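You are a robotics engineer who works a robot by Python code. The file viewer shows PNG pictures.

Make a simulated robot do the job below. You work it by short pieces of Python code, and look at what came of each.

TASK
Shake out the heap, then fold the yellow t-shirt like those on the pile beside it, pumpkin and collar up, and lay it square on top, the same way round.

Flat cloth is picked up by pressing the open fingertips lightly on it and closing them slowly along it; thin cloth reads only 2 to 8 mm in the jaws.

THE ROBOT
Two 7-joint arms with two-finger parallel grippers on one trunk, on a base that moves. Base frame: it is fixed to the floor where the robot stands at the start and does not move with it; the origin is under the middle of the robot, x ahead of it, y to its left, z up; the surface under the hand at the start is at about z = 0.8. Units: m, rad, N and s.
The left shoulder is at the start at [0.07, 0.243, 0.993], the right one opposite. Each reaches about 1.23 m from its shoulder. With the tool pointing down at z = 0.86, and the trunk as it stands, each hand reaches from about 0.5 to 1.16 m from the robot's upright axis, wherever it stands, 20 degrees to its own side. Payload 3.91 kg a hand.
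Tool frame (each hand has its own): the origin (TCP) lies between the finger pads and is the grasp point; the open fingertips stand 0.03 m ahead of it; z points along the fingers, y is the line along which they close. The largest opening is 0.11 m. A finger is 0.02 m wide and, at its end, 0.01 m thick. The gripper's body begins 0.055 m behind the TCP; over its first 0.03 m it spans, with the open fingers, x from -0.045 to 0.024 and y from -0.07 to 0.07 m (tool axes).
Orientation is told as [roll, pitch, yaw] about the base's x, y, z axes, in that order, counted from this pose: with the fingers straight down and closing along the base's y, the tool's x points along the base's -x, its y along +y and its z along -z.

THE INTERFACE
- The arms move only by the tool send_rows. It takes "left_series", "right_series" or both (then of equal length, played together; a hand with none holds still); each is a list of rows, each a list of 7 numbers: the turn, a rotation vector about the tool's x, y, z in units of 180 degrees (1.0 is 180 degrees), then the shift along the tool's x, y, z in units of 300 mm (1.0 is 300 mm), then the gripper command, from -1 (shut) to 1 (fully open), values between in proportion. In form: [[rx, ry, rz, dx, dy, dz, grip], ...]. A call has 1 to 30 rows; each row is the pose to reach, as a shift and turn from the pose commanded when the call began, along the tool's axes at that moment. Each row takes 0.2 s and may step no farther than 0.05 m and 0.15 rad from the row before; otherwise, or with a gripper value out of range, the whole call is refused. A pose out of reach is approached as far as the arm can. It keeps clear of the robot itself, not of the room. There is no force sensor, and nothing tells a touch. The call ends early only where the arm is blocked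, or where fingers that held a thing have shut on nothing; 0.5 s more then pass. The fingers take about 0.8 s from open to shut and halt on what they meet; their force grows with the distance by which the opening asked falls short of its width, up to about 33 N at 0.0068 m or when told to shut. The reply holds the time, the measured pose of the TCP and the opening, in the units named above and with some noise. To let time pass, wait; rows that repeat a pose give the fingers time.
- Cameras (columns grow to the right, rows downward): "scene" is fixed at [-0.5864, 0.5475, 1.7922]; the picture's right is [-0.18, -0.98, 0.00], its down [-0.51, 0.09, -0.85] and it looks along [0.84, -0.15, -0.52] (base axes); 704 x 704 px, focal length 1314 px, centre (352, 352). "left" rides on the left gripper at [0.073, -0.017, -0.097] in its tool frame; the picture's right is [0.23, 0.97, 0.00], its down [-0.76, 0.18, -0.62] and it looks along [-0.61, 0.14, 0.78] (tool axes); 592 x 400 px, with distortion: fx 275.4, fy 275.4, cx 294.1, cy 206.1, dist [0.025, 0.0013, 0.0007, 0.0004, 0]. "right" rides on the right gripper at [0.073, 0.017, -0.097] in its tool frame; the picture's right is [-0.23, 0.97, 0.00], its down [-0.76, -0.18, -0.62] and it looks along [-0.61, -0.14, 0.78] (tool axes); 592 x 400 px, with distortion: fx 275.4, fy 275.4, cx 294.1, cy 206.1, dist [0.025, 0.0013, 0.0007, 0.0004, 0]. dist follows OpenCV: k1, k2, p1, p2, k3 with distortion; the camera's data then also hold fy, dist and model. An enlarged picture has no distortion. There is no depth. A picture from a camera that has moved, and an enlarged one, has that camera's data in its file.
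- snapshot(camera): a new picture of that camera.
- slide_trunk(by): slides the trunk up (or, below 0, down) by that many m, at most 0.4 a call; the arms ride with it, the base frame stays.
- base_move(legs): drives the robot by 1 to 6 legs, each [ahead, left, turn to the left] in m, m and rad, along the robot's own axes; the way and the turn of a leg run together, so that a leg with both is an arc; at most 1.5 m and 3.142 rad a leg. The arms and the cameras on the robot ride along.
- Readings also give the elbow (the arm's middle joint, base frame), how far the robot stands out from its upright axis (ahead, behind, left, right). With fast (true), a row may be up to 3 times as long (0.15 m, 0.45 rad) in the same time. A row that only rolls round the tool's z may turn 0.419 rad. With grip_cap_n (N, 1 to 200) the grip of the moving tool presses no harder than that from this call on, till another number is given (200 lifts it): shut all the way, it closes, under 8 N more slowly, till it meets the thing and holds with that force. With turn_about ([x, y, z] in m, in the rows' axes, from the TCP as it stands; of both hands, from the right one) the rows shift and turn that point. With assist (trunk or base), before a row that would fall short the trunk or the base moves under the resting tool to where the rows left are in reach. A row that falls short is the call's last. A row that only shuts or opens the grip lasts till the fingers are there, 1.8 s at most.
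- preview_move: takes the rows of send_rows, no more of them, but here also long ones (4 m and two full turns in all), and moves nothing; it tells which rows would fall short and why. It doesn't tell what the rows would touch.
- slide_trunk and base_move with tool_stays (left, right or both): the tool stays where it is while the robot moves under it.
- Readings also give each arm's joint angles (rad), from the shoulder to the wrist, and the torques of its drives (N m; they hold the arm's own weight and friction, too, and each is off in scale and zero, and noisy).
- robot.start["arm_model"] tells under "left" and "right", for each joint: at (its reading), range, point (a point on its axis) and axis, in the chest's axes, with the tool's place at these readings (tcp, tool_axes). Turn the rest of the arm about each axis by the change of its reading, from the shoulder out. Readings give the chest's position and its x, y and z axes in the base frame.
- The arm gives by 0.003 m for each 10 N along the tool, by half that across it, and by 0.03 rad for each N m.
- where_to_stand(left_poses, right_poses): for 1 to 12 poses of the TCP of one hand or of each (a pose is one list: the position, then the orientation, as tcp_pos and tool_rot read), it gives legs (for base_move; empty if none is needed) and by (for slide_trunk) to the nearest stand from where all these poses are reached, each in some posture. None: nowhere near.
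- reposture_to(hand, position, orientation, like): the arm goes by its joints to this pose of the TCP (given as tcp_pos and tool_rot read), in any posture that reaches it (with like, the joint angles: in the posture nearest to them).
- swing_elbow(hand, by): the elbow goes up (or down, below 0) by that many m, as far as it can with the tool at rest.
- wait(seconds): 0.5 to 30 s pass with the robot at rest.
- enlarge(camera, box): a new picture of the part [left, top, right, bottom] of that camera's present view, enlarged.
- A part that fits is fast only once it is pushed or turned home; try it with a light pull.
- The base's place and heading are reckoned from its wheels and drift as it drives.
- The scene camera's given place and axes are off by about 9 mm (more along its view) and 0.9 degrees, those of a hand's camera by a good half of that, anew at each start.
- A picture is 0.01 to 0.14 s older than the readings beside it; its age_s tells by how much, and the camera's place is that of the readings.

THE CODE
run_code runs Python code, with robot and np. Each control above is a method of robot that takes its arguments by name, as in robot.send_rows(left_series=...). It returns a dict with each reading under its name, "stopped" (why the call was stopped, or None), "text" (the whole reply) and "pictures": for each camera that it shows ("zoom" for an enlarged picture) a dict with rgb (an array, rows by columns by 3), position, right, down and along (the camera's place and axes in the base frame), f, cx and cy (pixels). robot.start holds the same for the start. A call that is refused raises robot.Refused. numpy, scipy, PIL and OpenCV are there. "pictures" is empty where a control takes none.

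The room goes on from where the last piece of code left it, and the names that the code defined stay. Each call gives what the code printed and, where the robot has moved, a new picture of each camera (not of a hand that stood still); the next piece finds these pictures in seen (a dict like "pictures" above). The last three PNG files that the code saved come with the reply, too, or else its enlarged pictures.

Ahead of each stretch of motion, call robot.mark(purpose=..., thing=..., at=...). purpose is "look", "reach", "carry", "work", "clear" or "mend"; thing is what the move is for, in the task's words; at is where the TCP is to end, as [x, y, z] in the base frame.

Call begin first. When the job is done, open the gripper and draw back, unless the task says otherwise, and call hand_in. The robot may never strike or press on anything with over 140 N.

Request:
begin()

```text
The code runs in /workdir/runs/start0.
clock: 0.0
left_tcp_pos: [0.5172, 0.5833, 1.1272]
left_tool_rot: [0.0, 0.002, 0.0]
left_gripper_width: 0.11
left_joint angles: [0.281, 2.012, 0.065, 1.955, 2.103, -1.723, 0.379]
left_joint torques: [11.29, 34.64, 18.17, -9.24, -0.33, -0.28, 0.21]
left_elbow: [0.041, 0.73, 1.228]
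right_tcp_pos: [0.6397, 0.0521, 1.0354]
right_tool_rot: [0.0, 0.0, -0.002]
right_gripper_width: 0.11
right_joint angles: [1.895, 0.442, -1.482, 1.878, 1.915, -1.691, 1.471]
right_joint torques: [30.4, -1.75, 18.96, -6.73, 0.0, 0.2, -0.05]
right_elbow: [0.547, -0.44, 1.157]
trunk travel left (down, up): [-0.438, 0.502]
robot x, y, heading: [-0.0016, -0.0004, 0.002]
stands out: [0.69, 0.27, 0.83, 0.51]
chest position: [0.0071, 0.0036, 0.992]
chest axes: [[1.0, 0.0, -0.0071], [0.0, 1.0, -0.0036], [0.0071, 0.0036, 1.0]]
at 0 s; pictures: scene, right, left
```

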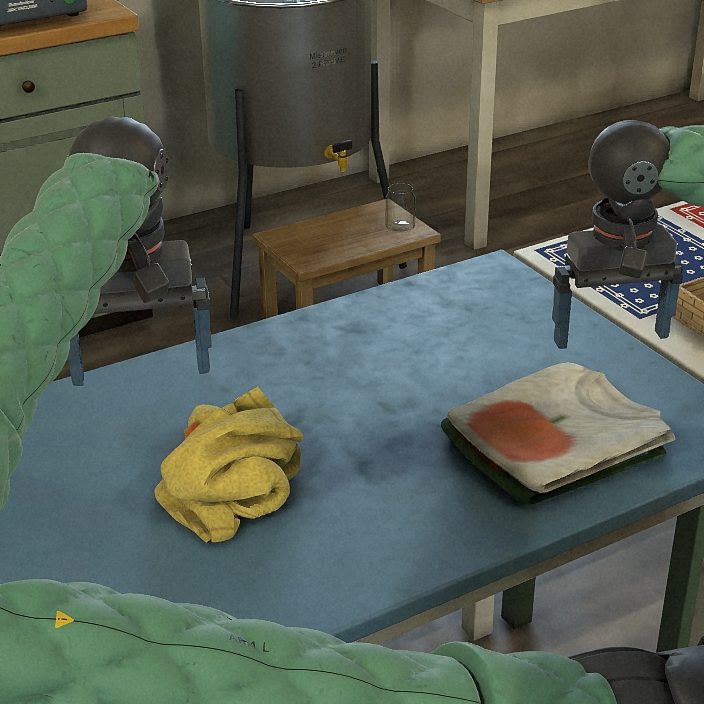

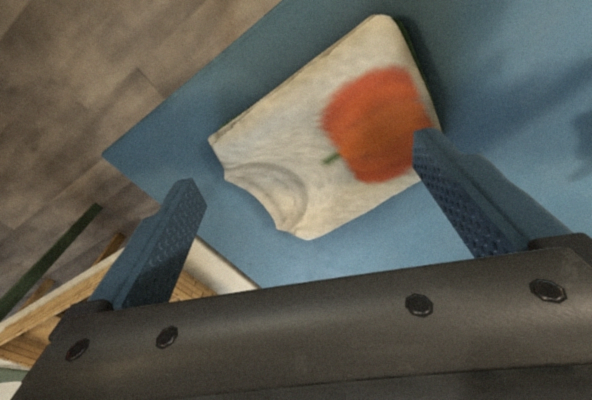

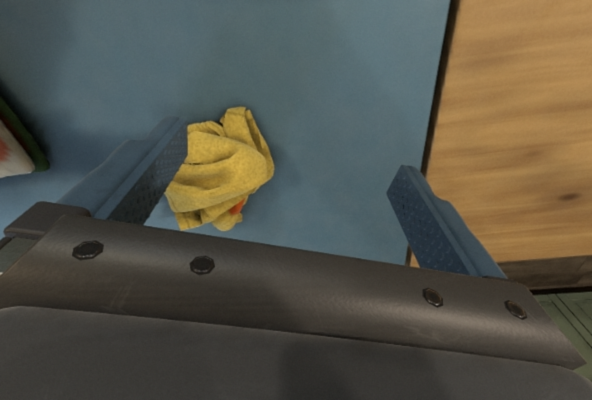

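```python
import numpy as np, cv2, os, pickle
from PIL import Image
print(robot.start.keys())
for k,v in robot.start.items():
    if k not in ('pictures','text'): print(k, v)
for k,p in robot.start['pictures'].items():
    print(k,{a:b for a,b in p.items() if a!='rgb'})
r=robot.enlarge(camera='scene',box=[130,360,330,560])
Image.fromarray(r['pictures']['zoom']['rgb']).save('a.png')
print({a:b for a,b in r['pictures']['zoom'].items() if a!='rgb'}, r['pictures']['zoom']['rgb'].shape)
r=robot.enlarge(camera='scene',box=[430,300,690,560])
Image.fromarray(r['pictures']['zoom']['rgb']).save('b.png')
r=robot.enlarge(camera='right',box=[190,0,460,260])
Image.fromarray(r['pictures']['zoom']['rgb']).save('c.png')
```

```text
dict_keys(['stopped', 'text', 'clock', 'left_tcp_pos', 'left_tool_rot', 'left_gripper_width', 'left_joint angles', 'left_joint torques', 'left_elbow', 'right_tcp_pos', 'right_tool_rot', 'right_gripper_width', 'right_joint angles', 'right_joint torques', 'right_elbow', 'trunk travel left (down, up)', 'robot x, y, heading', 'stands out', 'chest position', 'chest axes', 'pictures', 'arm_model'])
stopped None
clock 0.0
left_tcp_pos [0.5172, 0.5833, 1.1272]
left_tool_rot [0.0, 0.002, 0.0]
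left_gripper_width 0.11
left_joint angles [0.281, 2.012, 0.065, 1.955, 2.103, -1.723, 0.379]
left_joint torques [11.29, 34.64, 18.17, -9.24, -0.33, -0.28, 0.21]
left_elbow [0.041, 0.73, 1.228]
right_tcp_pos [0.6397, 0.0521, 1.0354]
right_tool_rot [0.0, 0.0, -0.002]
right_gripper_width 0.11
right_joint angles [1.895, 0.442, -1.482, 1.878, 1.915, -1.691, 1.471]
right_joint torques [30.4, -1.75, 18.96, -6.73, 0.0, 0.2, -0.05]
right_elbow [0.547, -0.44, 1.157]
trunk travel left (down, up) [-0.438, 0.502]
robot x, y, heading [-0.0016, -0.0004, 0.002]
stands out [0.69, 0.27, 0.83, 0.51]
chest position [0.0071, 0.0036, 0.992]
chest axes [[1.0, 0.0, -0.0071], [0.0, 1.0, -0.0036], [0.0071, 0.0036, 1.0]]
arm_model {'left': {'at': [0.28117, 2.01324, 0.06545, 1.95564, 2.10382, -1.72194, 0.37839], 'range': [[-1.15192, 2.96706], [-0.40143, 2.56563], [-2.56563, 2.56563], [0.03491, 2.51327], [-2.86234, 2.86234], [-2.00713, 2.00713], [-3.00197, 3.00197]], 'point': [[0.0629, 0.1523, 0.0017], [0.0629, 0.239, 0.002], [0.0431, 0.3853, 0.0691], [0.032, 0.7258, 0.2384], [0.1873, 0.698, 0.2829], [0.4986, 0.5739, 0.3372], [0.4993, 0.5743, 0.2822]], 'axis': [[0.0, -1.0, -0.0036], [0.9587, -0.001, 0.2843], [0.1217, -0.9023, -0.4137], [0.319, 0.4302, -0.8445], [-0.9169, 0.3657, -0.16], [-0.3688, -0.9294, -0.011], [-0.0129, -0.0068, 0.9999]], 'slides': [False, False, False, False, False, False, False], 'tcp': [0.501, 0.5752, 0.1473], 'tool_axes': [[-0.9999, -0.0006, -0.0129], [-0.0007, 1.0, 0.0067], [0.0129, 0.0068, -0.9999]]}, 'right': {'at': [1.8949, 0.44157, -1.48109, 1.8778, 1.91515, -1.69087, 1.47184], 'range': [[-1.15192, 2.96706], [-0.40143, 2.56563], [-2.56563, 2.56563], [0.03491, 2.51327], [-2.86234, 2.86234], [-2.00713, 2.00713], [-3.00197, 3.00197]], 'point': [[0.0629, -0.1594, 0.0006], [0.0629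, -0.246, 0.0003], [0.2016, -0.3155, 0.0478], [0.5391, -0.4443, 0.1669], [0.5891, -0.2917, 0.2002], [0.6222, 0.0434, 0.2434], [0.6229, 0.0437, 0.1884]], 'axis': [[0.0, -1.0, -0.0036], [0.3253, 0.0034, -0.9456], [0.8549, -0.4284, 0.2926], [-0.3602, -0.0844, 0.9291], [0.0974, 0.9871, 0.1274], [0.9949, -0.0999, 0.0132], [0.0139, 0.0064, -0.9999]], 'slides': [False, False, False, False, False, False, False], 'tcp': [0.6248, 0.0446, 0.0534], 'tool_axes': [[-0.9999, 0.001, -0.0139], [0.001, 1.0, 0.0064], [0.0139, 0.0064, -0.9999]]}}
scene {'position': array([-0.5864,  0.5475,  1.7922]), 'right': array([-0.1765, -0.9843,  0.    ]), 'down': array([-0.5108,  0.0916, -0.8548]), 'along': array([ 0.8414, -0.1509, -0.519 ]), 'f': 1313.7, 'cx': 352.0, 'cy': 352.0, 'age_s': 0.101}
right {'position': array([0.5677, 0.0686, 1.1335]), 'right': array([ 0.2271,  0.9739, -0.0013]), 'down': array([ 0.7626, -0.177 ,  0.6222]), 'along': array([ 0.6058, -0.1424, -0.7828]), 'f': 275.4, 'cx': 294.1, 'cy': 206.1, 'fy': 275.4, 'dist': array([0.025 , 0.0013, 0.0007, 0.0004, 0.    ]), 'model': 'radial', 'age_s': 0.09}
left {'position': array([0.4444, 0.566 , 1.2242]), 'right': array([-0.2288,  0.9735, -0.    ]), 'down': array([0.7628, 0.1794, 0.6212]), 'along': array([ 0.6047,  0.1421, -0.7836]), 'f': 275.4, 'cx': 294.1, 'cy': 206.1, 'fy': 275.4, 'dist': array([0.025 , 0.0013, 0.0007, 0.0004, 0.    ]), 'model': 'radial', 'age_s': 0.091}
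{'position': array([-0.5864,  0.5475,  1.7922]), 'right': array([-0.1765, -0.9843,  0.    ]), 'down': array([-0.5108,  0.0916, -0.8548]), 'along': array([ 0.8414, -0.1509, -0.519 ]), 'f': 4624.2, 'cx': 781.4, 'cy': -28.2, 'age_s': 0.101} (704, 704, 3)
at 0 s; pictures: a.png, b.png, c.png
```

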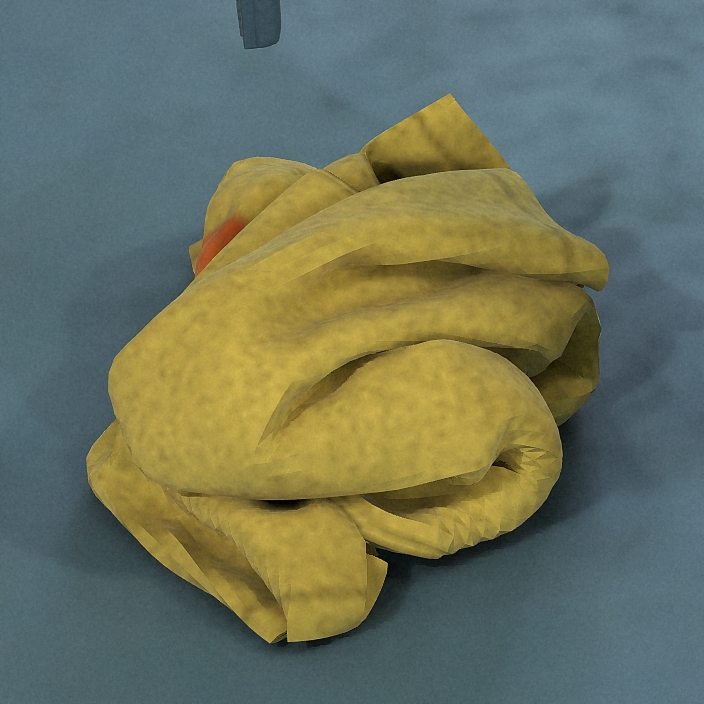

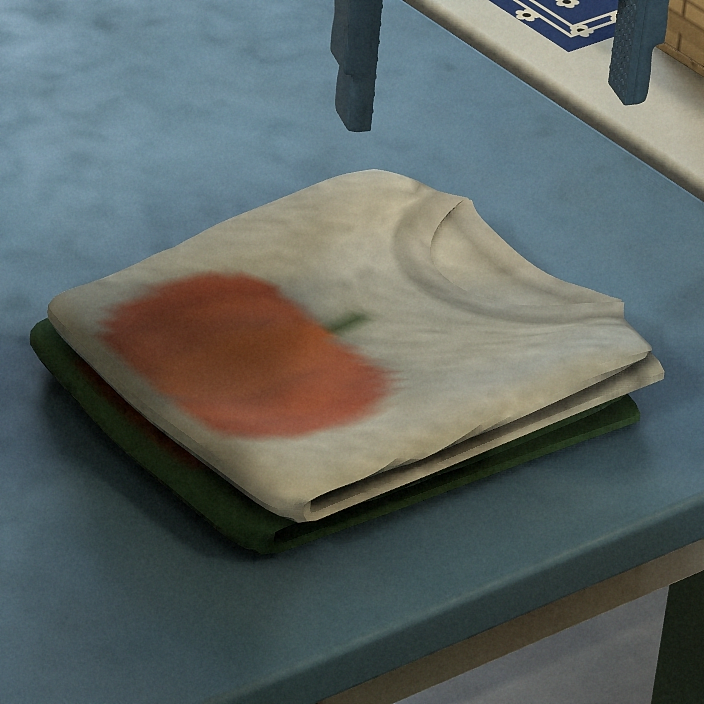

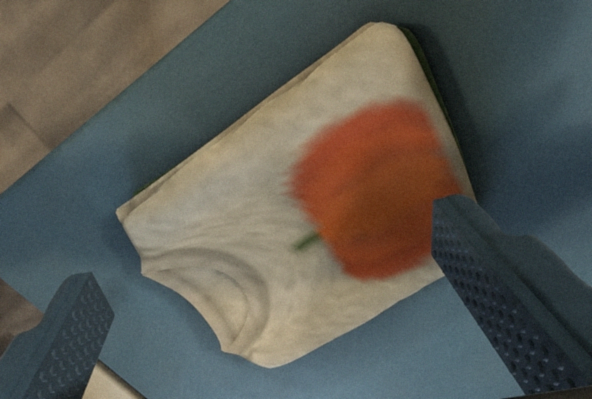

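```python
from scipy.spatial.transform import Rotation as Rot, Slerp
def ray(p,u,v):
    if 'dist' in p and p['dist'] is not None:
        K=np.array([[p['f'],0,p['cx']],[0,p.get('fy',p['f']),p['cy']],[0,0,1]])
        x,y=cv2.undistortPoints(np.array([[[u,v]]],float),K,np.array(p['dist']))[0,0]
    else:
        x=(u-p['cx'])/p['f']; y=(v-p['cy'])/p['f']
    d=x*np.array(p['right'])+y*np.array(p['down'])+np.array(p['along'])
    return np.array(p['position']),d/np.linalg.norm(d)
def onz(p,u,v,z):
    o,d=ray(p,u,v); return o+d*(z-o[2])/d[2]
def proj(p,P):
    P=np.asarray(P,float); d=P-np.array(p['position'])
    zc=d@np.array(p['along'])
    x=d@np.array(p['right'])/zc; y=d@np.array(p['down'])/zc
    if 'dist' in p and p['dist'] is not None:
        k1,k2,p1,p2,k3=p['dist']; r2=x*x+y*y; s=1+k1*r2+k2*r2*r2+k3*r2**3
        x,y=x*s+2*p1*x*y+p2*(r2+2*x*x), y*s+p1*(r2+2*y*y)+2*p2*x*y
    u=p['f']*x+p['cx']; v=p.get('fy',p['f'])*y+p['cy']
    u=np.where(zc>0,u,-1e4); v=np.where(zc>0,v,-1e4)
    return np.stack([u,v],-1)
def tri(*obs):
    A=np.zeros((3,3));b=np.zeros(3);L=[]
    for p,u,v in obs:
        o,d=ray(p,u,v); M=np.eye(3)-np.outer(d,d); A+=M; b+=M@o; L.append((o,M))
    X=np.linalg.solve(A,b); return X,[round(float(np.linalg.norm(M@(X-o))),4) for o,M in L]
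def topdown(p,z,xr=(0.3,1.3),yr=(-0.4,1.0),res=0.0015,grid=0.1):
    xs=np.arange(xr[1],xr[0],-res); ys=np.arange(yr[1],yr[0],-res)
    X,Y=np.meshgrid(xs,ys,indexing='ij'); uv=proj(p,np.stack([X,Y,np.full_like(X,z)],-1)).astype(np.float32)
    im=cv2.remap(np.ascontiguousarray(p['rgb']),uv[...,0],uv[...,1],cv2.INTER_LINEAR)
    if grid:
        ov=im.copy()
        for x in np.arange(np.ceil(xr[0]/grid)*grid,xr[1],grid):
            r=int(round((xr[1]-x)/res)); cv2.line(ov,(0,r),(im.shape[1],r),(255,255,255),1); cv2.putText(im,f'{x:.2f}',(2,r-2),0,0.4,(255,255,255),1);cv2.putText(ov,f'{x:.2f}',(2,r-2),0,0.4,(255,255,255),1)
        for y in np.arange(np.ceil(yr[0]/grid)*grid,yr[1],grid):
            c=int(round((yr[1]-y)/res)); cv2.line(ov,(c,0),(c,im.shape[0]),(255,255,255),1); cv2.putText(im,f'{y:.2f}',(c+2,12),0,0.4,(255,255,255),1);cv2.putText(ov,f'{y:.2f}',(c+2,12),0,0.4,(255,255,255),1)
        im=cv2.addWeighted(im,0.7,ov,0.3,0)
    return im
def save(im,n): Image.fromarray(im).save(n)
S0=robot.start['pictures']
save(topdown(S0['scene'],0.8),'a.png'); save(topdown(S0['right'],0.8),'b.png'); save(topdown(S0['left'],0.8),'c.png')
print(tri((S0['scene'],676,438),(S0['right'],208,141)))
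print(tri((S0['scene'],543,489),(S0['right'],378,15)))
print(tri((S0['scene'],661,411),(S0['right'],224,179)))
print(tri((S0['scene'],604,374),(S0['right'],278,229)))
print(tri((S0['scene'],565,416),(S0['right'],324,163)))
print(tri((S0['scene'],258,387),(S0['left'],181,230)))
print(tri((S0['scene'],192,428),(S0['left'],238,207)))
```

```text
(array([ 0.67866729, -0.07705489,  0.83845365]), [0.0164, 0.0164])
(array([0.59550825, 0.11935349, 0.8577411 ]), [0.0126, 0.0126])
(array([ 0.72441324, -0.07343062,  0.85062102]), [0.0164, 0.0164])
(array([ 0.77755846, -0.01450357,  0.88912842]), [0.0144, 0.0144])
(array([0.70721071, 0.05670462, 0.8794246 ]), [0.0116, 0.0116])
(array([0.8442473 , 0.42794422, 0.85685855]), [0.0176, 0.0176])
(array([0.71757361, 0.52505864, 0.90034701]), [0.0179, 0.0179])
at 0 s; pictures: a.png, b.png, c.png
```

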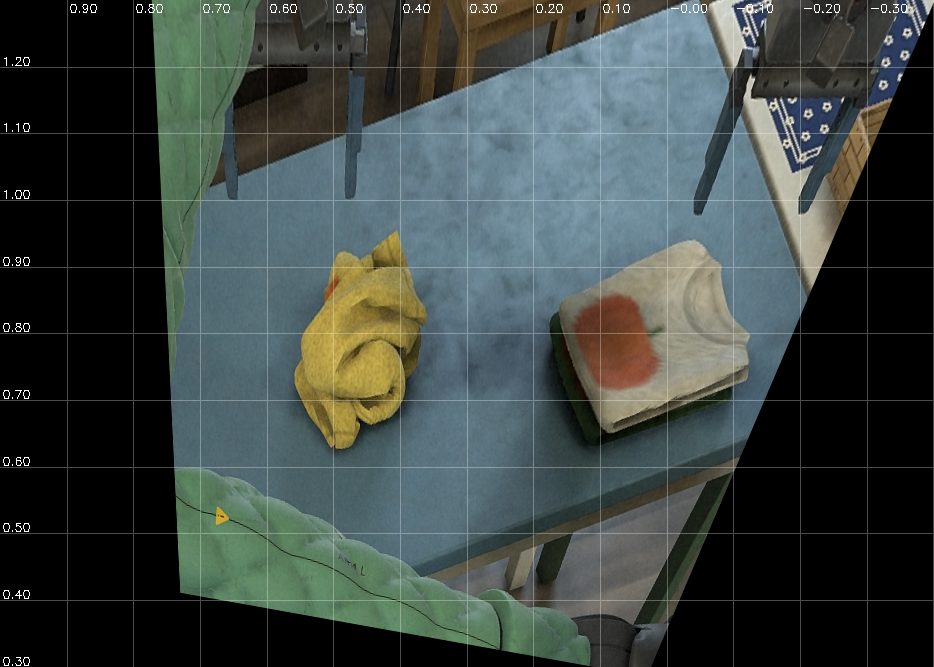

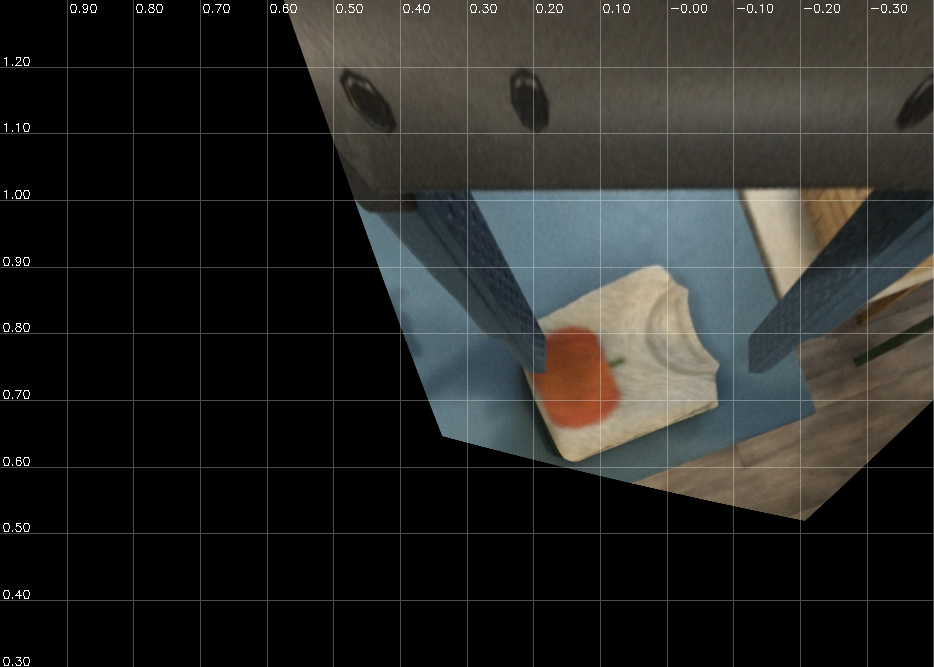

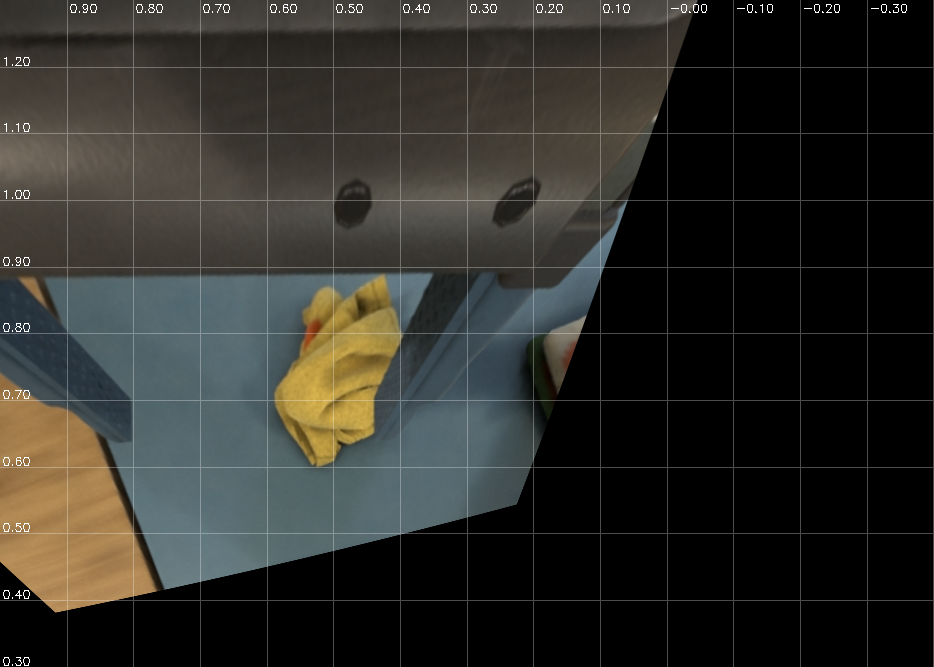

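```python
def zoom(cam,box,n=None):
    p=robot.enlarge(camera=cam,box=[int(b) for b in box])['pictures']['zoom']
    if n: save(p['rgb'],n)
    return p
Z1=zoom('scene',[55,250,225,420],'a.png')
Z2=zoom('scene',[535,220,695,380],'b.png')
Z3=zoom('left',[140,90,310,250],'c.png')
for r,Z in (('left',Z1),('right',Z2)):
    t=np.array(robot.start[r+'_tcp_pos'])
    for sy in (1,-1):
        print(r,sy,[proj(Z,t+np.array([dx,sy*dy,-0.03])).round(1).tolist() for dx in (-0.01,0.01) for dy in (0.055,0.065)])
```

```text
left 1 [[17.5, 610.4], [-26.2, 614.6], [18.4, 564.7], [-24.7, 568.7]]
left -1 [[492.0, 565.3], [534.6, 561.2], [486.8, 520.7], [528.8, 516.8]]
right 1 [[39.2, 623.4], [2.0, 626.9], [16.4, 583.9], [-20.4, 587.4]]
right -1 [[443.2, 584.4], [479.4, 581.0], [416.1, 545.9], [452.0, 542.4]]
at 0 s; pictures: a.png, b.png, c.png
```

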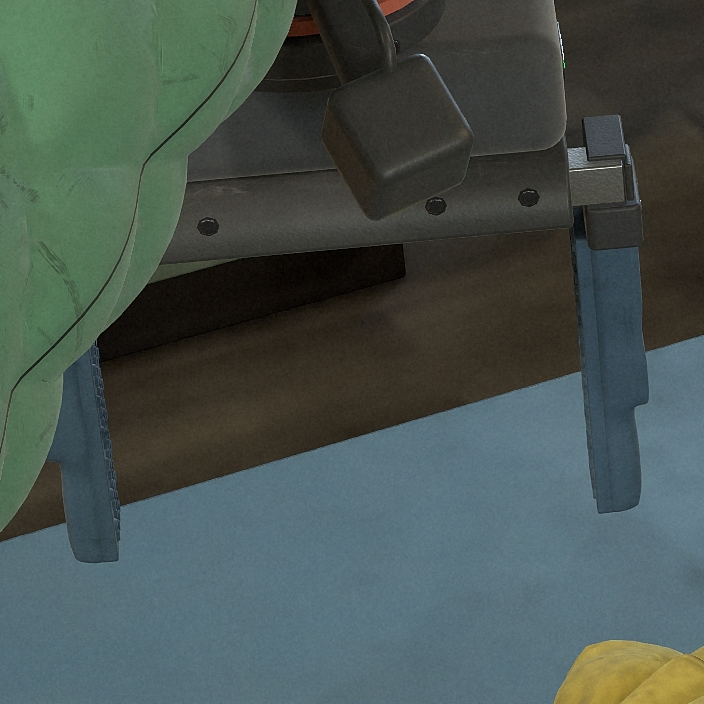

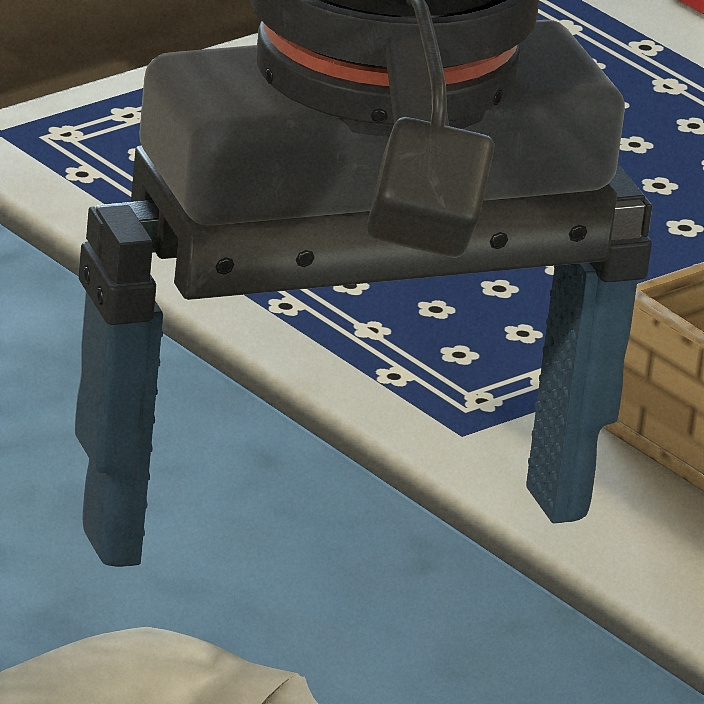

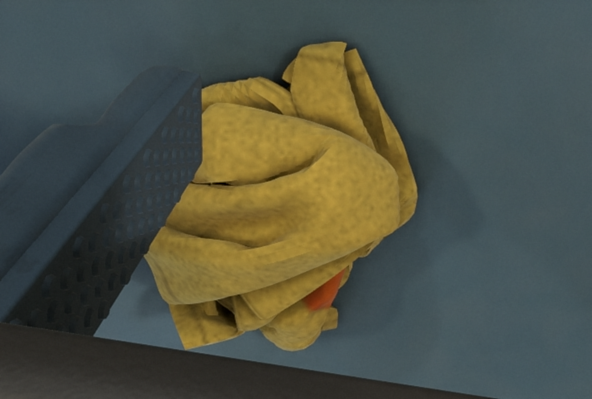

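```python
def Rtool(rpy):
    return Rot.from_euler('xyz',rpy).as_matrix()@np.diag([-1.,1,-1])
ZL1=zoom('left',[120,80,240,200]); ZL2=zoom('left',[360,130,480,250]); ZR1=zoom('right',[130,150,250,270]); ZR2=zoom('right',[380,100,500,220])
def mark_pts(Z,h):
    im=Z['rgb'].copy(); R=Rtool(robot.start[h+'_tool_rot']); t=np.array(robot.start[h+'_tcp_pos'])
    for sy in (1,-1):
        for dx in (-0.01,0.01):
            for dy in (0.055,0.065):
                uv=proj(Z,t+R@np.array([dx,sy*dy,0.03]))
                if 0<uv[0]<592 and 0<uv[1]<400:
                    cv2.circle(im,tuple(int(a) for a in uv),3,(255,0,0) if dy<0.06 else (0,255,0),-1); print(h,sy,dx,dy,uv.round(1))
    return im
save(np.hstack([mark_pts(ZL1,'left'),mark_pts(ZL2,'left')]),'a.png')
save(np.hstack([mark_pts(ZR1,'right'),mark_pts(ZR2,'right')]),'b.png')
Z4=zoom('scene',[175,370,315,510],'c.png')
```

```text
left -1 -0.01 0.055 [319.  275.3]
left -1 -0.01 0.065 [252.8 262.3]
left -1 0.01 0.055 [318.3 156. ]
left -1 0.01 0.065 [245.9 140.5]
left 1 -0.01 0.055 [175.8 236.6]
left 1 -0.01 0.065 [228.6 247. ]
left 1 0.01 0.055 [228.5 140.6]
left 1 0.01 0.065 [285.1 152.7]
right -1 -0.01 0.055 [348.7 160.2]
right -1 -0.01 0.065 [295.9 170.4]
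right -1 0.01 0.055 [296.9  63.4]
right -1 0.01 0.065 [240.3  75.4]
right 1 -0.01 0.055 [172.7 200.5]
right 1 -0.01 0.065 [238.9 187.7]
right 1 0.01 0.055 [174.2  80.4]
right 1 0.01 0.065 [246.5  65.2]
at 0 s; pictures: a.png, b.png, c.png
```

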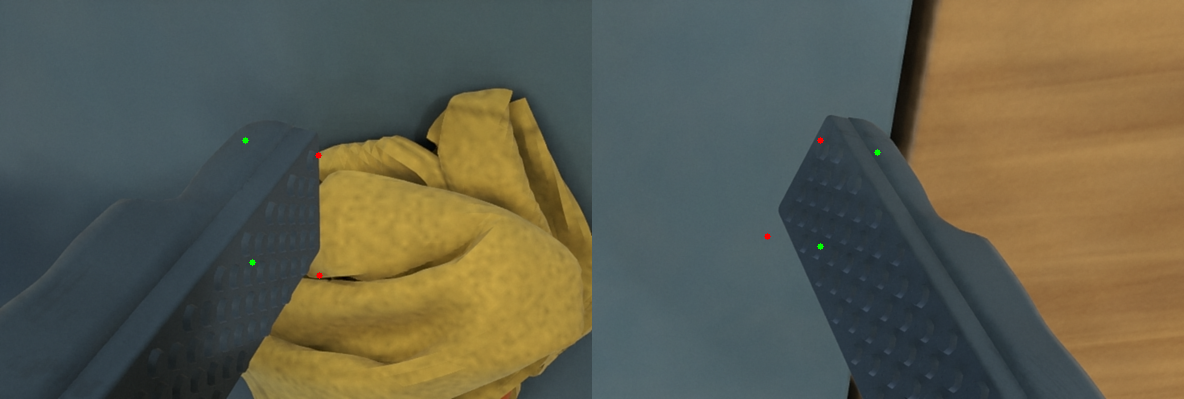

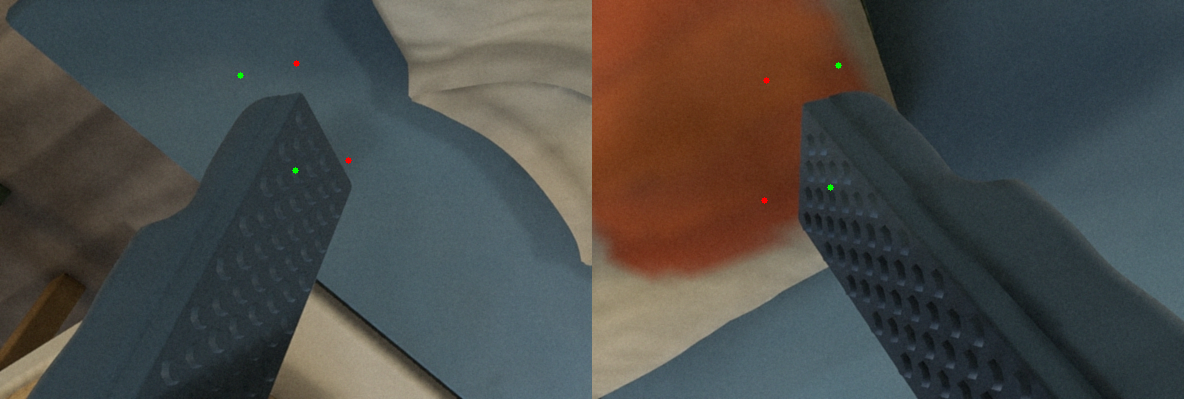

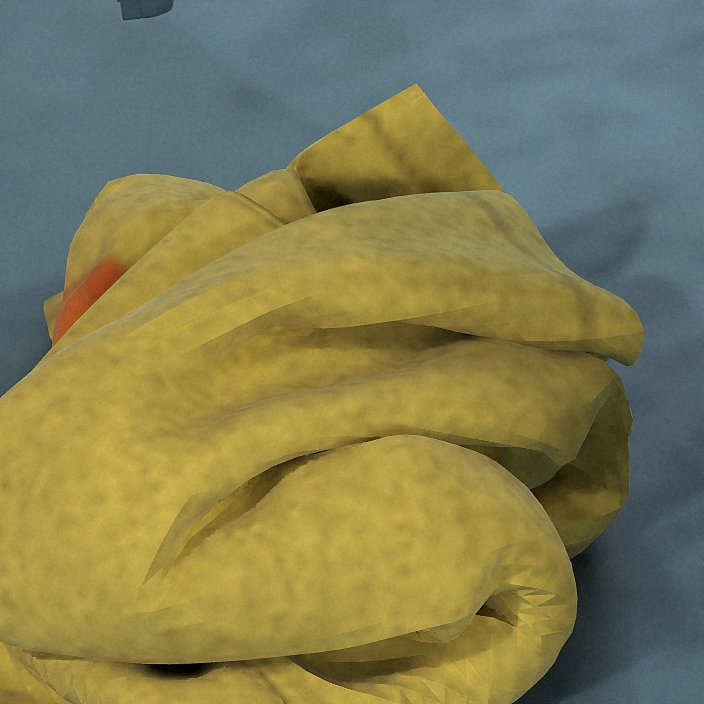

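```python
from scipy.optimize import least_squares
Za=zoom('scene',[130,360,330,560]); Zb=zoom('scene',[430,300,690,560]); Zc=zoom('right',[190,0,460,260])
CAL={'scene':np.zeros(6),'left':np.zeros(6),'right':np.zeros(6)}
def fix(p,cam,c=None):
    c=CAL[cam] if c is None else c
    M=np.stack([p['right'],p['down'],p['along']],1)
    U,_,Vt=np.linalg.svd(M); M=U@Vt
    M2=M@Rot.from_rotvec(c[:3]).as_matrix()
    q=dict(p); q['position']=np.array(p['position'])+M@c[3:]; q['right'],q['down'],q['along']=M2[:,0],M2[:,1],M2[:,2]
    return q
def tipw(h,dx,sy,r=robot.start):
    return np.array(r[h+'_tcp_pos'])+Rtool(r[h+'_tool_rot'])@np.array([dx,sy*0.055,0.03])
known=[('left',ZL1,tipw('left',-.01,-1),(320,250),4),('left',ZL1,tipw('left',.01,-1),(317,134),4),
('left',ZL2,tipw('left',-.01,1),(187,211),4),('left',ZL2,tipw('left',.01,1),(237,115),4),
('right',ZR1,tipw('right',-.01,-1),(351,187),4),('right',ZR1,tipw('right',.01,-1),(301,93),4),
('right',ZR2,tipw('right',-.01,1),(207,219),4),('right',ZR2,tipw('right',.01,1),(212,103),4),
('scene',Z1,tipw('left',.01,1),(119,560),4),('scene',Z1,tipw('left',.01,-1),(598,513),4),
('scene',Z2,tipw('right',.01,1),(141,565),4),('scene',Z2,tipw('right',.01,-1),(553,523),4)]
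shared=[[('scene',Zb,(624,303),3),('right',Zc,(141,272),2)],[('scene',Zb,(470,199),3),('right',Zc,(222,351),2)],
[('scene',Zb,(362,317),4),('right',Zc,(297,246),3)],[('scene',Zb,(651,351),3),('right',Zc,(117,211),3)],
[('scene',Za,(451,94),2),('left',Z3,(185,349),2)],[('scene',Za,(287,642),3),('left',Z3,(346,42),2)],[('scene',Za,(273,643),3),('left',Z3,(356,49),2)],[('scene',Za,(387,563),3),('left',Z3,(283,78),2)]]
def unpack(x): return {'scene':x[:6],'left':x[6:12],'right':x[12:18]}
def resid(x):
    C=unpack(x); r=[]
    for cam in C:
        s=1 if cam=='scene' else 0.55
        r+=list(C[cam][:3]/(0.011*s))+list(C[cam][3:]/(np.array([.005,.005,.009])*s))
    for cam,p,P,uv,s in known: r+=list((proj(fix(p,cam,C[cam]),P)-uv)/s)
    for i,ob in enumerate(shared):
        P=x[18+3*i:21+3*i]
        for cam,p,uv,s in ob: r+=list((proj(fix(p,cam,C[cam]),P)-uv)/s)
    return np.array(r)
x0=np.concatenate([np.zeros(18)]+[tri(*[(p,*uv) for _,p,uv,_ in ob])[0] for ob in shared])
sol=least_squares(resid,x0,loss='soft_l1'); print(sol.x[:18].reshape(3,6).round(4)); print(sol.x[18:].reshape(-1,3).round(4)); print(resid(sol.x).round(1))
CAL.update(unpack(sol.x))
F0={k:fix(v,k) for k,v in S0.items()}
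for z in (0.79,0.80,0.81):
    print(z,'scene front',[onz(F0['scene'],*uv,z)[:2].round(3) for uv in ((345,631),(703,481))],'far',[onz(F0['scene'],*uv,z)[:2].round(3) for uv in ((60,379),(502,250))],'right',onz(F0['scene'],703,382,z)[:2].round(3))
    print('  right cam',[onz(F0['right'],*uv,z)[:2].round(3) for uv in ((102,154),(283,0),(258,288))],'left cam',[onz(F0['left'],*uv,z)[:2].round(3) for uv in ((449,0),(407,260))])
save(topdown(F0['scene'],0.8),'a.png'); save(topdown(F0['right'],0.8),'b.png'); save(topdown(F0['left'],0.8),'c.png')
```

```text
[[-0.0094 -0.0148  0.0029 -0.0044  0.0006 -0.0007]
 [-0.0023 -0.003   0.0039 -0.0004  0.0033  0.0017]
 [ 0.0009  0.0019  0.0025 -0.003  -0.0046  0.0062]]
[[ 0.7334 -0.0644  0.8266]
 [ 0.8364 -0.0231  0.8252]
 [ 0.7352  0.0652  0.8333]
 [ 0.6731 -0.0533  0.842 ]
 [ 0.822   0.4469  0.869 ]
 [ 0.6043  0.5271  0.8035]
 [ 0.6087  0.5323  0.8   ]
 [ 0.6338  0.4914  0.8079]]
[-0.9 -1.3  0.3 -0.9  0.1 -0.1 -0.4 -0.5  0.6 -0.1  1.2  0.3  0.1  0.3
  0.4 -1.1 -1.7  1.3 -0.   0.5  0.4 -1.2 -0.7  0.8  0.2  0.   0.5  0.3
 -0.5 -0.9 -0.2  1.3 -0.2 -0.6  0.6 -0.1 -1.3  0.1  0.5 -0.3 -1.   0.3
  0.  -0.   0.  -0.   0.2  0.   0.2  0.1  0.1  0.   0.1  0.   0.4 -0.1
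  0.7 -0.1  0.  -0.   0.  -0.   0.3 -0.1  0.4  0.  -0.4  0.1 -0.5 -0.
 -0.1  0.  -0.1  0. ]
0.79 scene front [array([0.448, 0.396]), array([ 0.629, -0.085])] far [array([1.013, 0.71 ]), array([ 1.279, -0.002])] right [ 0.843 -0.172]
  right cam [array([ 0.681, -0.224]), array([0.576, 0.053]), array([ 1.016, -0.114])] left cam [array([0.422, 0.759]), array([0.885, 0.942])]
0.8 scene front [array([0.437, 0.398]), array([ 0.617, -0.078])] far [array([0.997, 0.709]), array([1.261, 0.003])] right [ 0.828 -0.165]
  right cam [array([ 0.678, -0.216]), array([0.576, 0.053]), array([ 1.003, -0.109])] left cam [array([0.422, 0.754]), array([0.875, 0.933])]
0.81 scene front [array([0.427, 0.399]), array([ 0.605, -0.072])] far [array([0.981, 0.707]), array([1.242, 0.009])] right [ 0.814 -0.158]
  right cam [array([ 0.674, -0.207]), array([0.576, 0.054]), array([ 0.99 , -0.103])] left cam [array([0.423, 0.75 ]), array([0.865, 0.925])]
at 0 s; pictures: a.png, b.png, c.png
```

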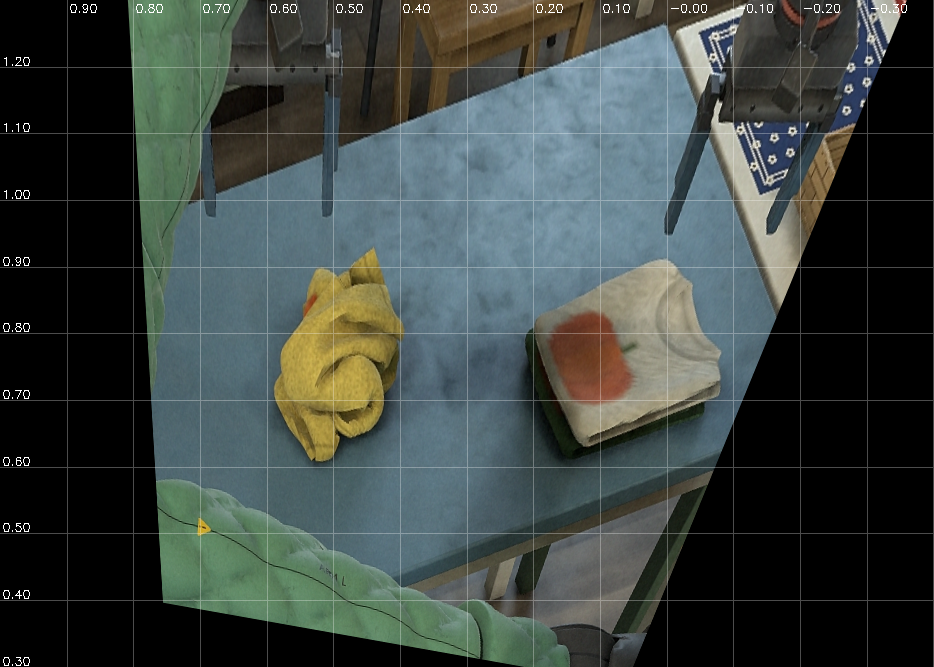

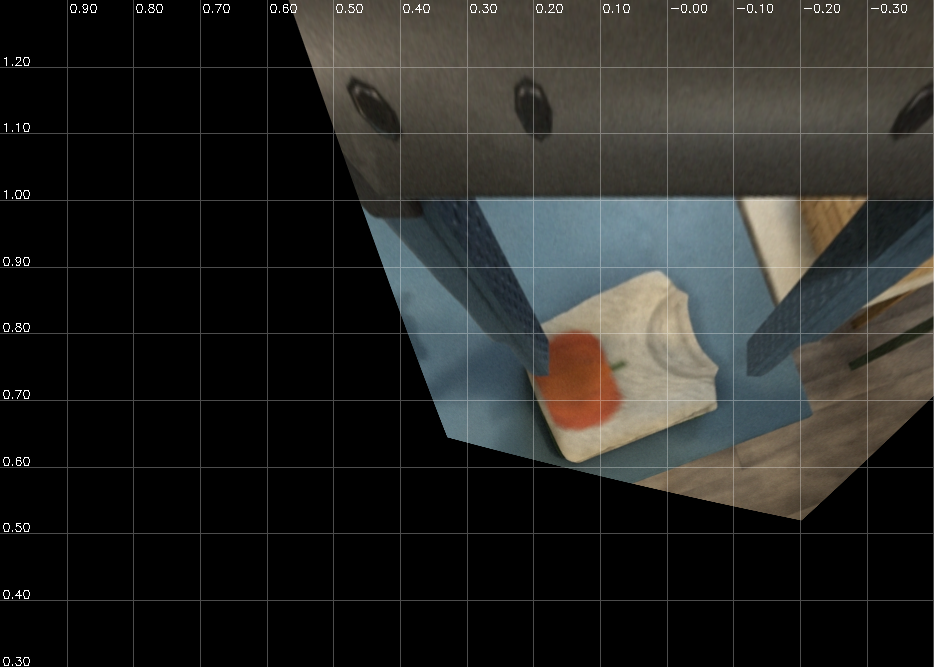

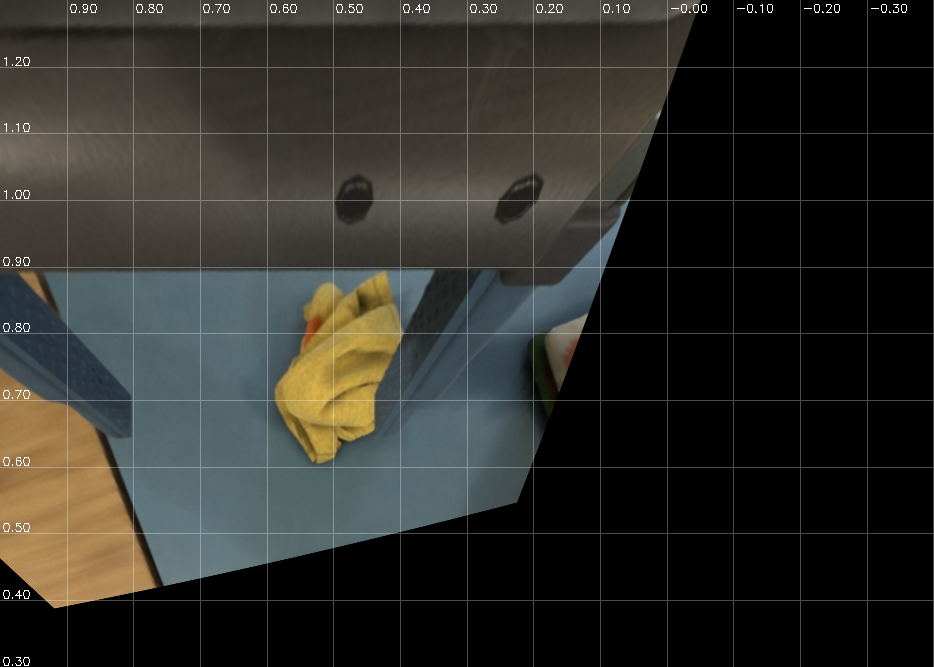

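```python
TH=np.radians(20.8); RT=Rot.from_euler('z',TH).as_matrix()
def B(u,v,z): return RT@np.array([u,v,z],float)
def T(P): return (RT.T@np.asarray(P,float))
def zf(cam,box,n=None): return fix(zoom(cam,box,n),cam)
def tdown(p,z,ur=(0.5,1.25),vr=(-0.5,0.65),res=0.00125,grid=0.1):
    q=dict(p)
    for k in ('position','right','down','along'): q[k]=T(p[k])
    return topdown(q,z,ur,vr,res,grid)
Z5=zf('scene',[148,440,268,560],'a.png'); Z6=zf('left',[190,95,290,165],'b.png')
save(np.hstack([tdown(F0['scene'],0.835,(0.55,0.95),(-0.4,0.0),0.0007,0.05),tdown(fix(Zc,'right'),0.835,(0.55,0.95),(-0.4,0.0),0.0007,0.05)]),'c.png')
for P in sol.x[18:].reshape(-1,3): print(T(P).round(3))
```

```text
[ 0.663 -0.321  0.827]
[ 0.774 -0.319  0.825]
[ 0.71  -0.2    0.833]
[ 0.61  -0.289  0.842]
[0.927 0.126 0.869]
[0.752 0.278 0.803]
[0.758 0.281 0.8  ]
[0.767 0.234 0.808]
at 0 s; pictures: a.png, b.png, c.png
```

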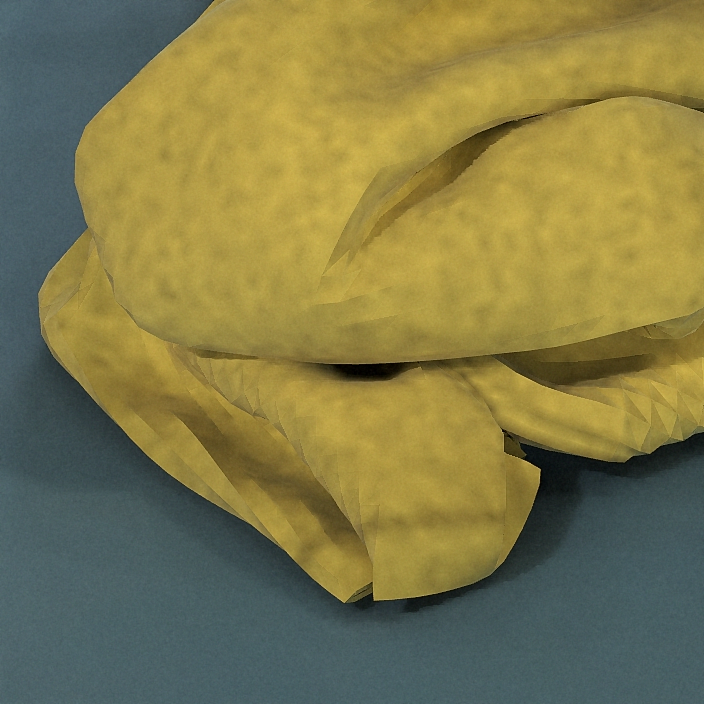

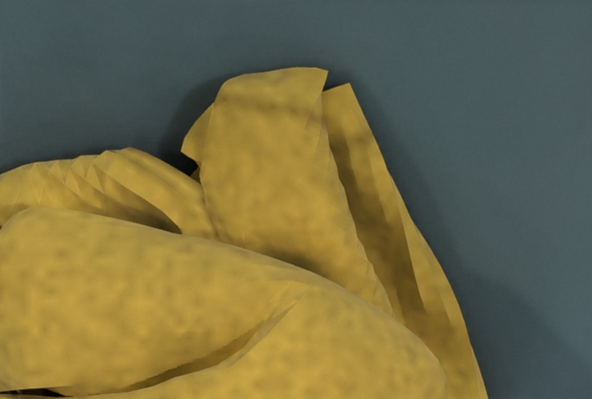

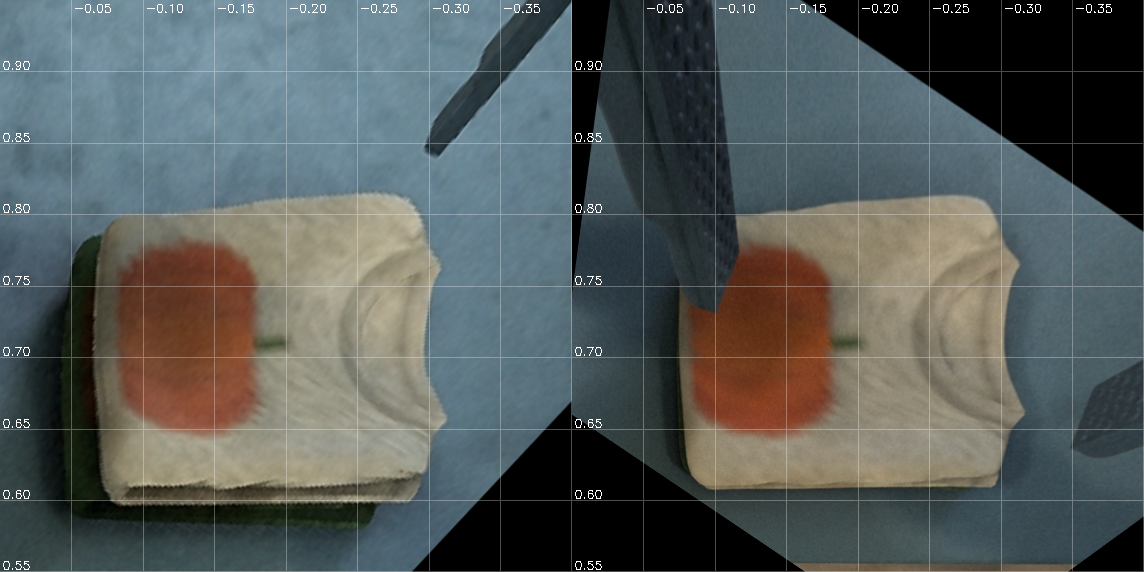

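```python
d=B(0.06,0.2,0)[:2]-np.array(robot.start['robot x, y, heading'][:2]); th=TH-0.002
V=np.array([[np.sin(th)/th,-(1-np.cos(th))/th],[(1-np.cos(th))/th,np.sin(th)/th]])
al=np.linalg.solve(V,d); print(al,th)
robot.mark(purpose='reach',thing='yellow t-shirt heap',at=robot.start['left_tcp_pos'])
r=robot.base_move(legs=[[float(al[0]),float(al[1]),float(th)]],tool_stays='both')
print(r['text'])
LAST=r
```

```text
[0.02448146 0.20880665] 0.36102848441482055
clock: 5.0
left_tcp_pos: [0.5134, 0.5849, 1.1274]
left_tool_rot: [0.0, -0.002, 0.005]
left_gripper_width: 0.11
left_joint angles: [-0.41, 2.552, 0.761, 1.953, 2.414, -1.335, 0.503]
left_joint torques: [29.5, 11.29, 14.58, -13.85, -0.22, -0.25, 0.2]
left_elbow: [0.059, 0.797, 1.408]
right_tcp_pos: [0.6384, 0.0541, 1.0348]
right_tool_rot: [0.002, 0.0, 0.007]
right_gripper_width: 0.11
right_joint angles: [1.93, 1.267, -1.454, 2.178, 1.927, -1.874, 1.33]
right_joint torques: [18.11, -17.48, 17.55, -5.3, -0.01, 0.14, -0.26]
right_elbow: [0.488, -0.398, 1.066]
trunk travel left (down, up): [-0.438, 0.502]
robot x, y, heading: [-0.0142, 0.2161, 0.366]
stands out: [0.69, 0.27, 0.62, 0.84]
chest position: [-0.0084, 0.2103, 0.9923]
chest axes: [[0.9337, 0.3579, -0.0069], [-0.3579, 0.9338, 0.0018], [0.0071, 0.0008, 1.0]]
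at 5 s; pictures: scene, left
```

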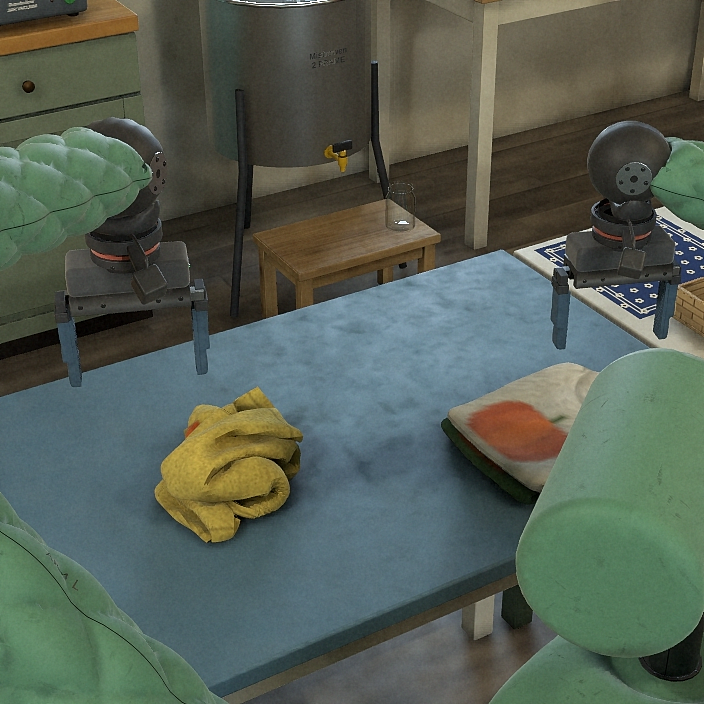

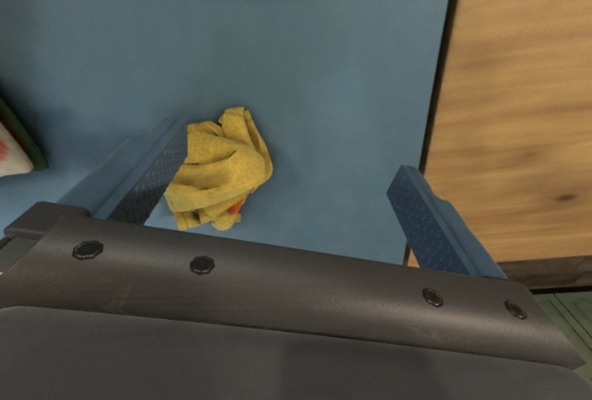

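```python
from scipy.interpolate import PchipInterpolator
def RO(yaw=0,pitch=0,roll=0):
    # table-frame tool orientation (deg): roll about u, pitch about v (negative = fingers point away from robot), yaw about z
    return Rot.from_euler('xyz',[roll,pitch,yaw],degrees=True).as_matrix()@np.diag([-1.,1,-1])
CMD={}
def sync(r,hands=('left','right')):
    for h in hands:
        g=CMD[h][2] if h in CMD else 0.11
        CMD[h]=(T(r[h+'_tcp_pos']),RT.T@Rtool(r[h+'_tool_rot']),g)
sync(LAST)
def path(h,wps,v=0.04,w=0.12,n=None,start=None,ease=True):
    p0,R0,g0=start or CMD[h]
    P=[np.array(p0)];Rs=[R0];G=[g0]
    for wp in wps:
        P.append(P[-1] if wp[0] is None else np.array(wp[0],float)); Rs.append(Rs[-1] if len(wp)<2 or wp[1] is None else wp[1]); G.append(G[-1] if len(wp)<3 or wp[2] is None else wp[2])
    P=np.array(P); rs=Rot.from_matrix(np.array(Rs))
    dt=[max(np.linalg.norm(P[i+1]-P[i])/v,(rs[i].inv()*rs[i+1]).magnitude()/w,0.5) for i in range(len(P)-1)]
    t=np.concatenate([[0],np.cumsum(dt)])
    f=PchipInterpolator(t,P); sl=Slerp(t,rs)
    N=n or int(np.ceil(t[-1]))+(1 if ease else 0)
    while True:
        s=np.arange(1,N+1)/N
        if ease and N>3:
            a=min(0.3,1.5/N); vm=1/(1-a)
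            s=np.where(s<a,vm*s*s/(2*a),np.where(s>1-a,1-vm*(1-s)**2/(2*a),vm*(s-a/2)))
        tt=np.clip(s*t[-1],0,t[-1]); pp=f(tt); rr=sl(tt)
        dp=np.linalg.norm(np.diff(np.vstack([p0,pp]),axis=0),axis=1).max()
        ra=Rot.concatenate([rs[0],rr]); dr=(ra[:-1].inv()*ra[1:]).magnitude().max()
        if (dp<0.049 and dr<0.147) or n: break
        N+=1
    return [(pp[i],rr[i].as_matrix(),float(np.interp(tt[i],t,G))) for i in range(N)]
def both(wl,wr,**k):
    n=max(len(path('left',wl,**k)),len(path('right',wr,**k)))
    return path('left',wl,n=n,**k),path('right',wr,n=n,**k)
def rows(h,seq):
    p0,R0,_=CMD[h]
    return [[float(x) for x in list(Rot.from_matrix(R0.T@R).as_rotvec()/np.pi)+list(R0.T@(p-p0)/0.3)+[np.clip(2*g/0.11-1,-1,1)]] for p,R,g in seq]
def show(r):
    for h in ('left','right'):
        Rm=RT.T@Rtool(r[h+'_tool_rot'])
        print(h,T(r[h+'_tcp_pos']).round(4),'rpy',Rot.from_matrix(Rm@np.diag([-1.,1,-1])).as_euler('xyz',degrees=True).round(1),'w',r[h+'_gripper_width'],'err',(T(r[h+'_tcp_pos'])-CMD[h][0]).round(4),'elb',T(r[h+'_elbow']).round(2),'q',np.round(r[h+'_joint angles'],2).tolist(),'tq',r[h+'_joint torques'])
    print('clock',r['clock'],'stopped',r['stopped'],'chest z',r['chest position'][2])
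def send(L=None,R=None,quiet=False,**kw):
    global LAST
    if L and R:
        n=max(len(L),len(R)); L=L+[L[-1]]*(n-len(L)); R=R+[R[-1]]*(n-len(R))
    n=len(L or R); k=int(np.ceil(n/30)); m=int(np.ceil(n/k))
    for i in range(0,n,m):
        a={}
        if L: a['left_series']=rows('left',L[i:i+m])
        if R: a['right_series']=rows('right',R[i:i+m])
        r=robot.send_rows(**a,**kw); LAST=r
        if L: CMD['left']=L[i:i+m][-1]
        if R: CMD['right']=R[i:i+m][-1]
        bad=r['stopped'] or any(np.linalg.norm(T(r[h+'_tcp_pos'])-CMD[h][0])>0.012 for h in CMD)
        if bad:
            print('!!',r['text']); show(r); sync(r); return None
    if not quiet: show(r)
    return r
def prev(L=None,R=None):
    a={}
    if L and R:
        n=max(len(L),len(R)); L=L+[L[-1]]*(n-len(L)); R=R+[R[-1]]*(n-len(R))
    def sub(S):
        idx=np.unique(np.linspace(0,len(S)-1,min(30,len(S))).round().astype(int)); return [S[i] for i in idx]
    if L: a['left_series']=rows('left',sub(L))
    if R: a['right_series']=rows('right',sub(R))
    print(robot.preview_move(**a)['text'])
def mark(purpose,thing,at): robot.mark(purpose=purpose,thing=thing,at=[float(x) for x in B(*at)])
def snap(cam): return fix(robot.snapshot(camera=cam)['pictures'][cam],cam)
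def draw(p,pts,col=(255,0,0)):
    im=p['rgb'].copy()
    for P in pts:
        uv=proj(p,P); cv2.circle(im,(int(round(uv[0])),int(round(uv[1]))),3,col,-1)
    return im
Z1n=zf('scene',[45,250,225,430]); Z2n=zf('scene',[535,220,695,380])
save(np.hstack([draw(Z1n,[tipw('left',.01,s,LAST) for s in (1,-1)]),draw(Z2n,[tipw('right',.01,s,LAST) for s in (1,-1)])]),'a.png')
print(CMD)
```

```text
{'left': (array([0.68764156, 0.36446762, 1.1274    ]), array([[-9.36587645e-01,  3.50428415e-01,  1.87317779e-03],
       [ 3.50427714e-01,  9.36589519e-01, -7.00856362e-04],
       [-1.99999867e-03,  8.47032947e-22, -9.99998000e-01]]), 0.11), 'right': (array([ 0.616004  , -0.17612622,  1.0348    ]), array([[-9.37288502e-01,  3.48553839e-01,  6.97108607e-04],
       [ 3.48554536e-01,  9.37286627e-01,  1.87457575e-03],
       [ 0.00000000e+00,  1.99999867e-03, -9.99998000e-01]]), 0.11)}
at 5 s; pictures: a.png
```

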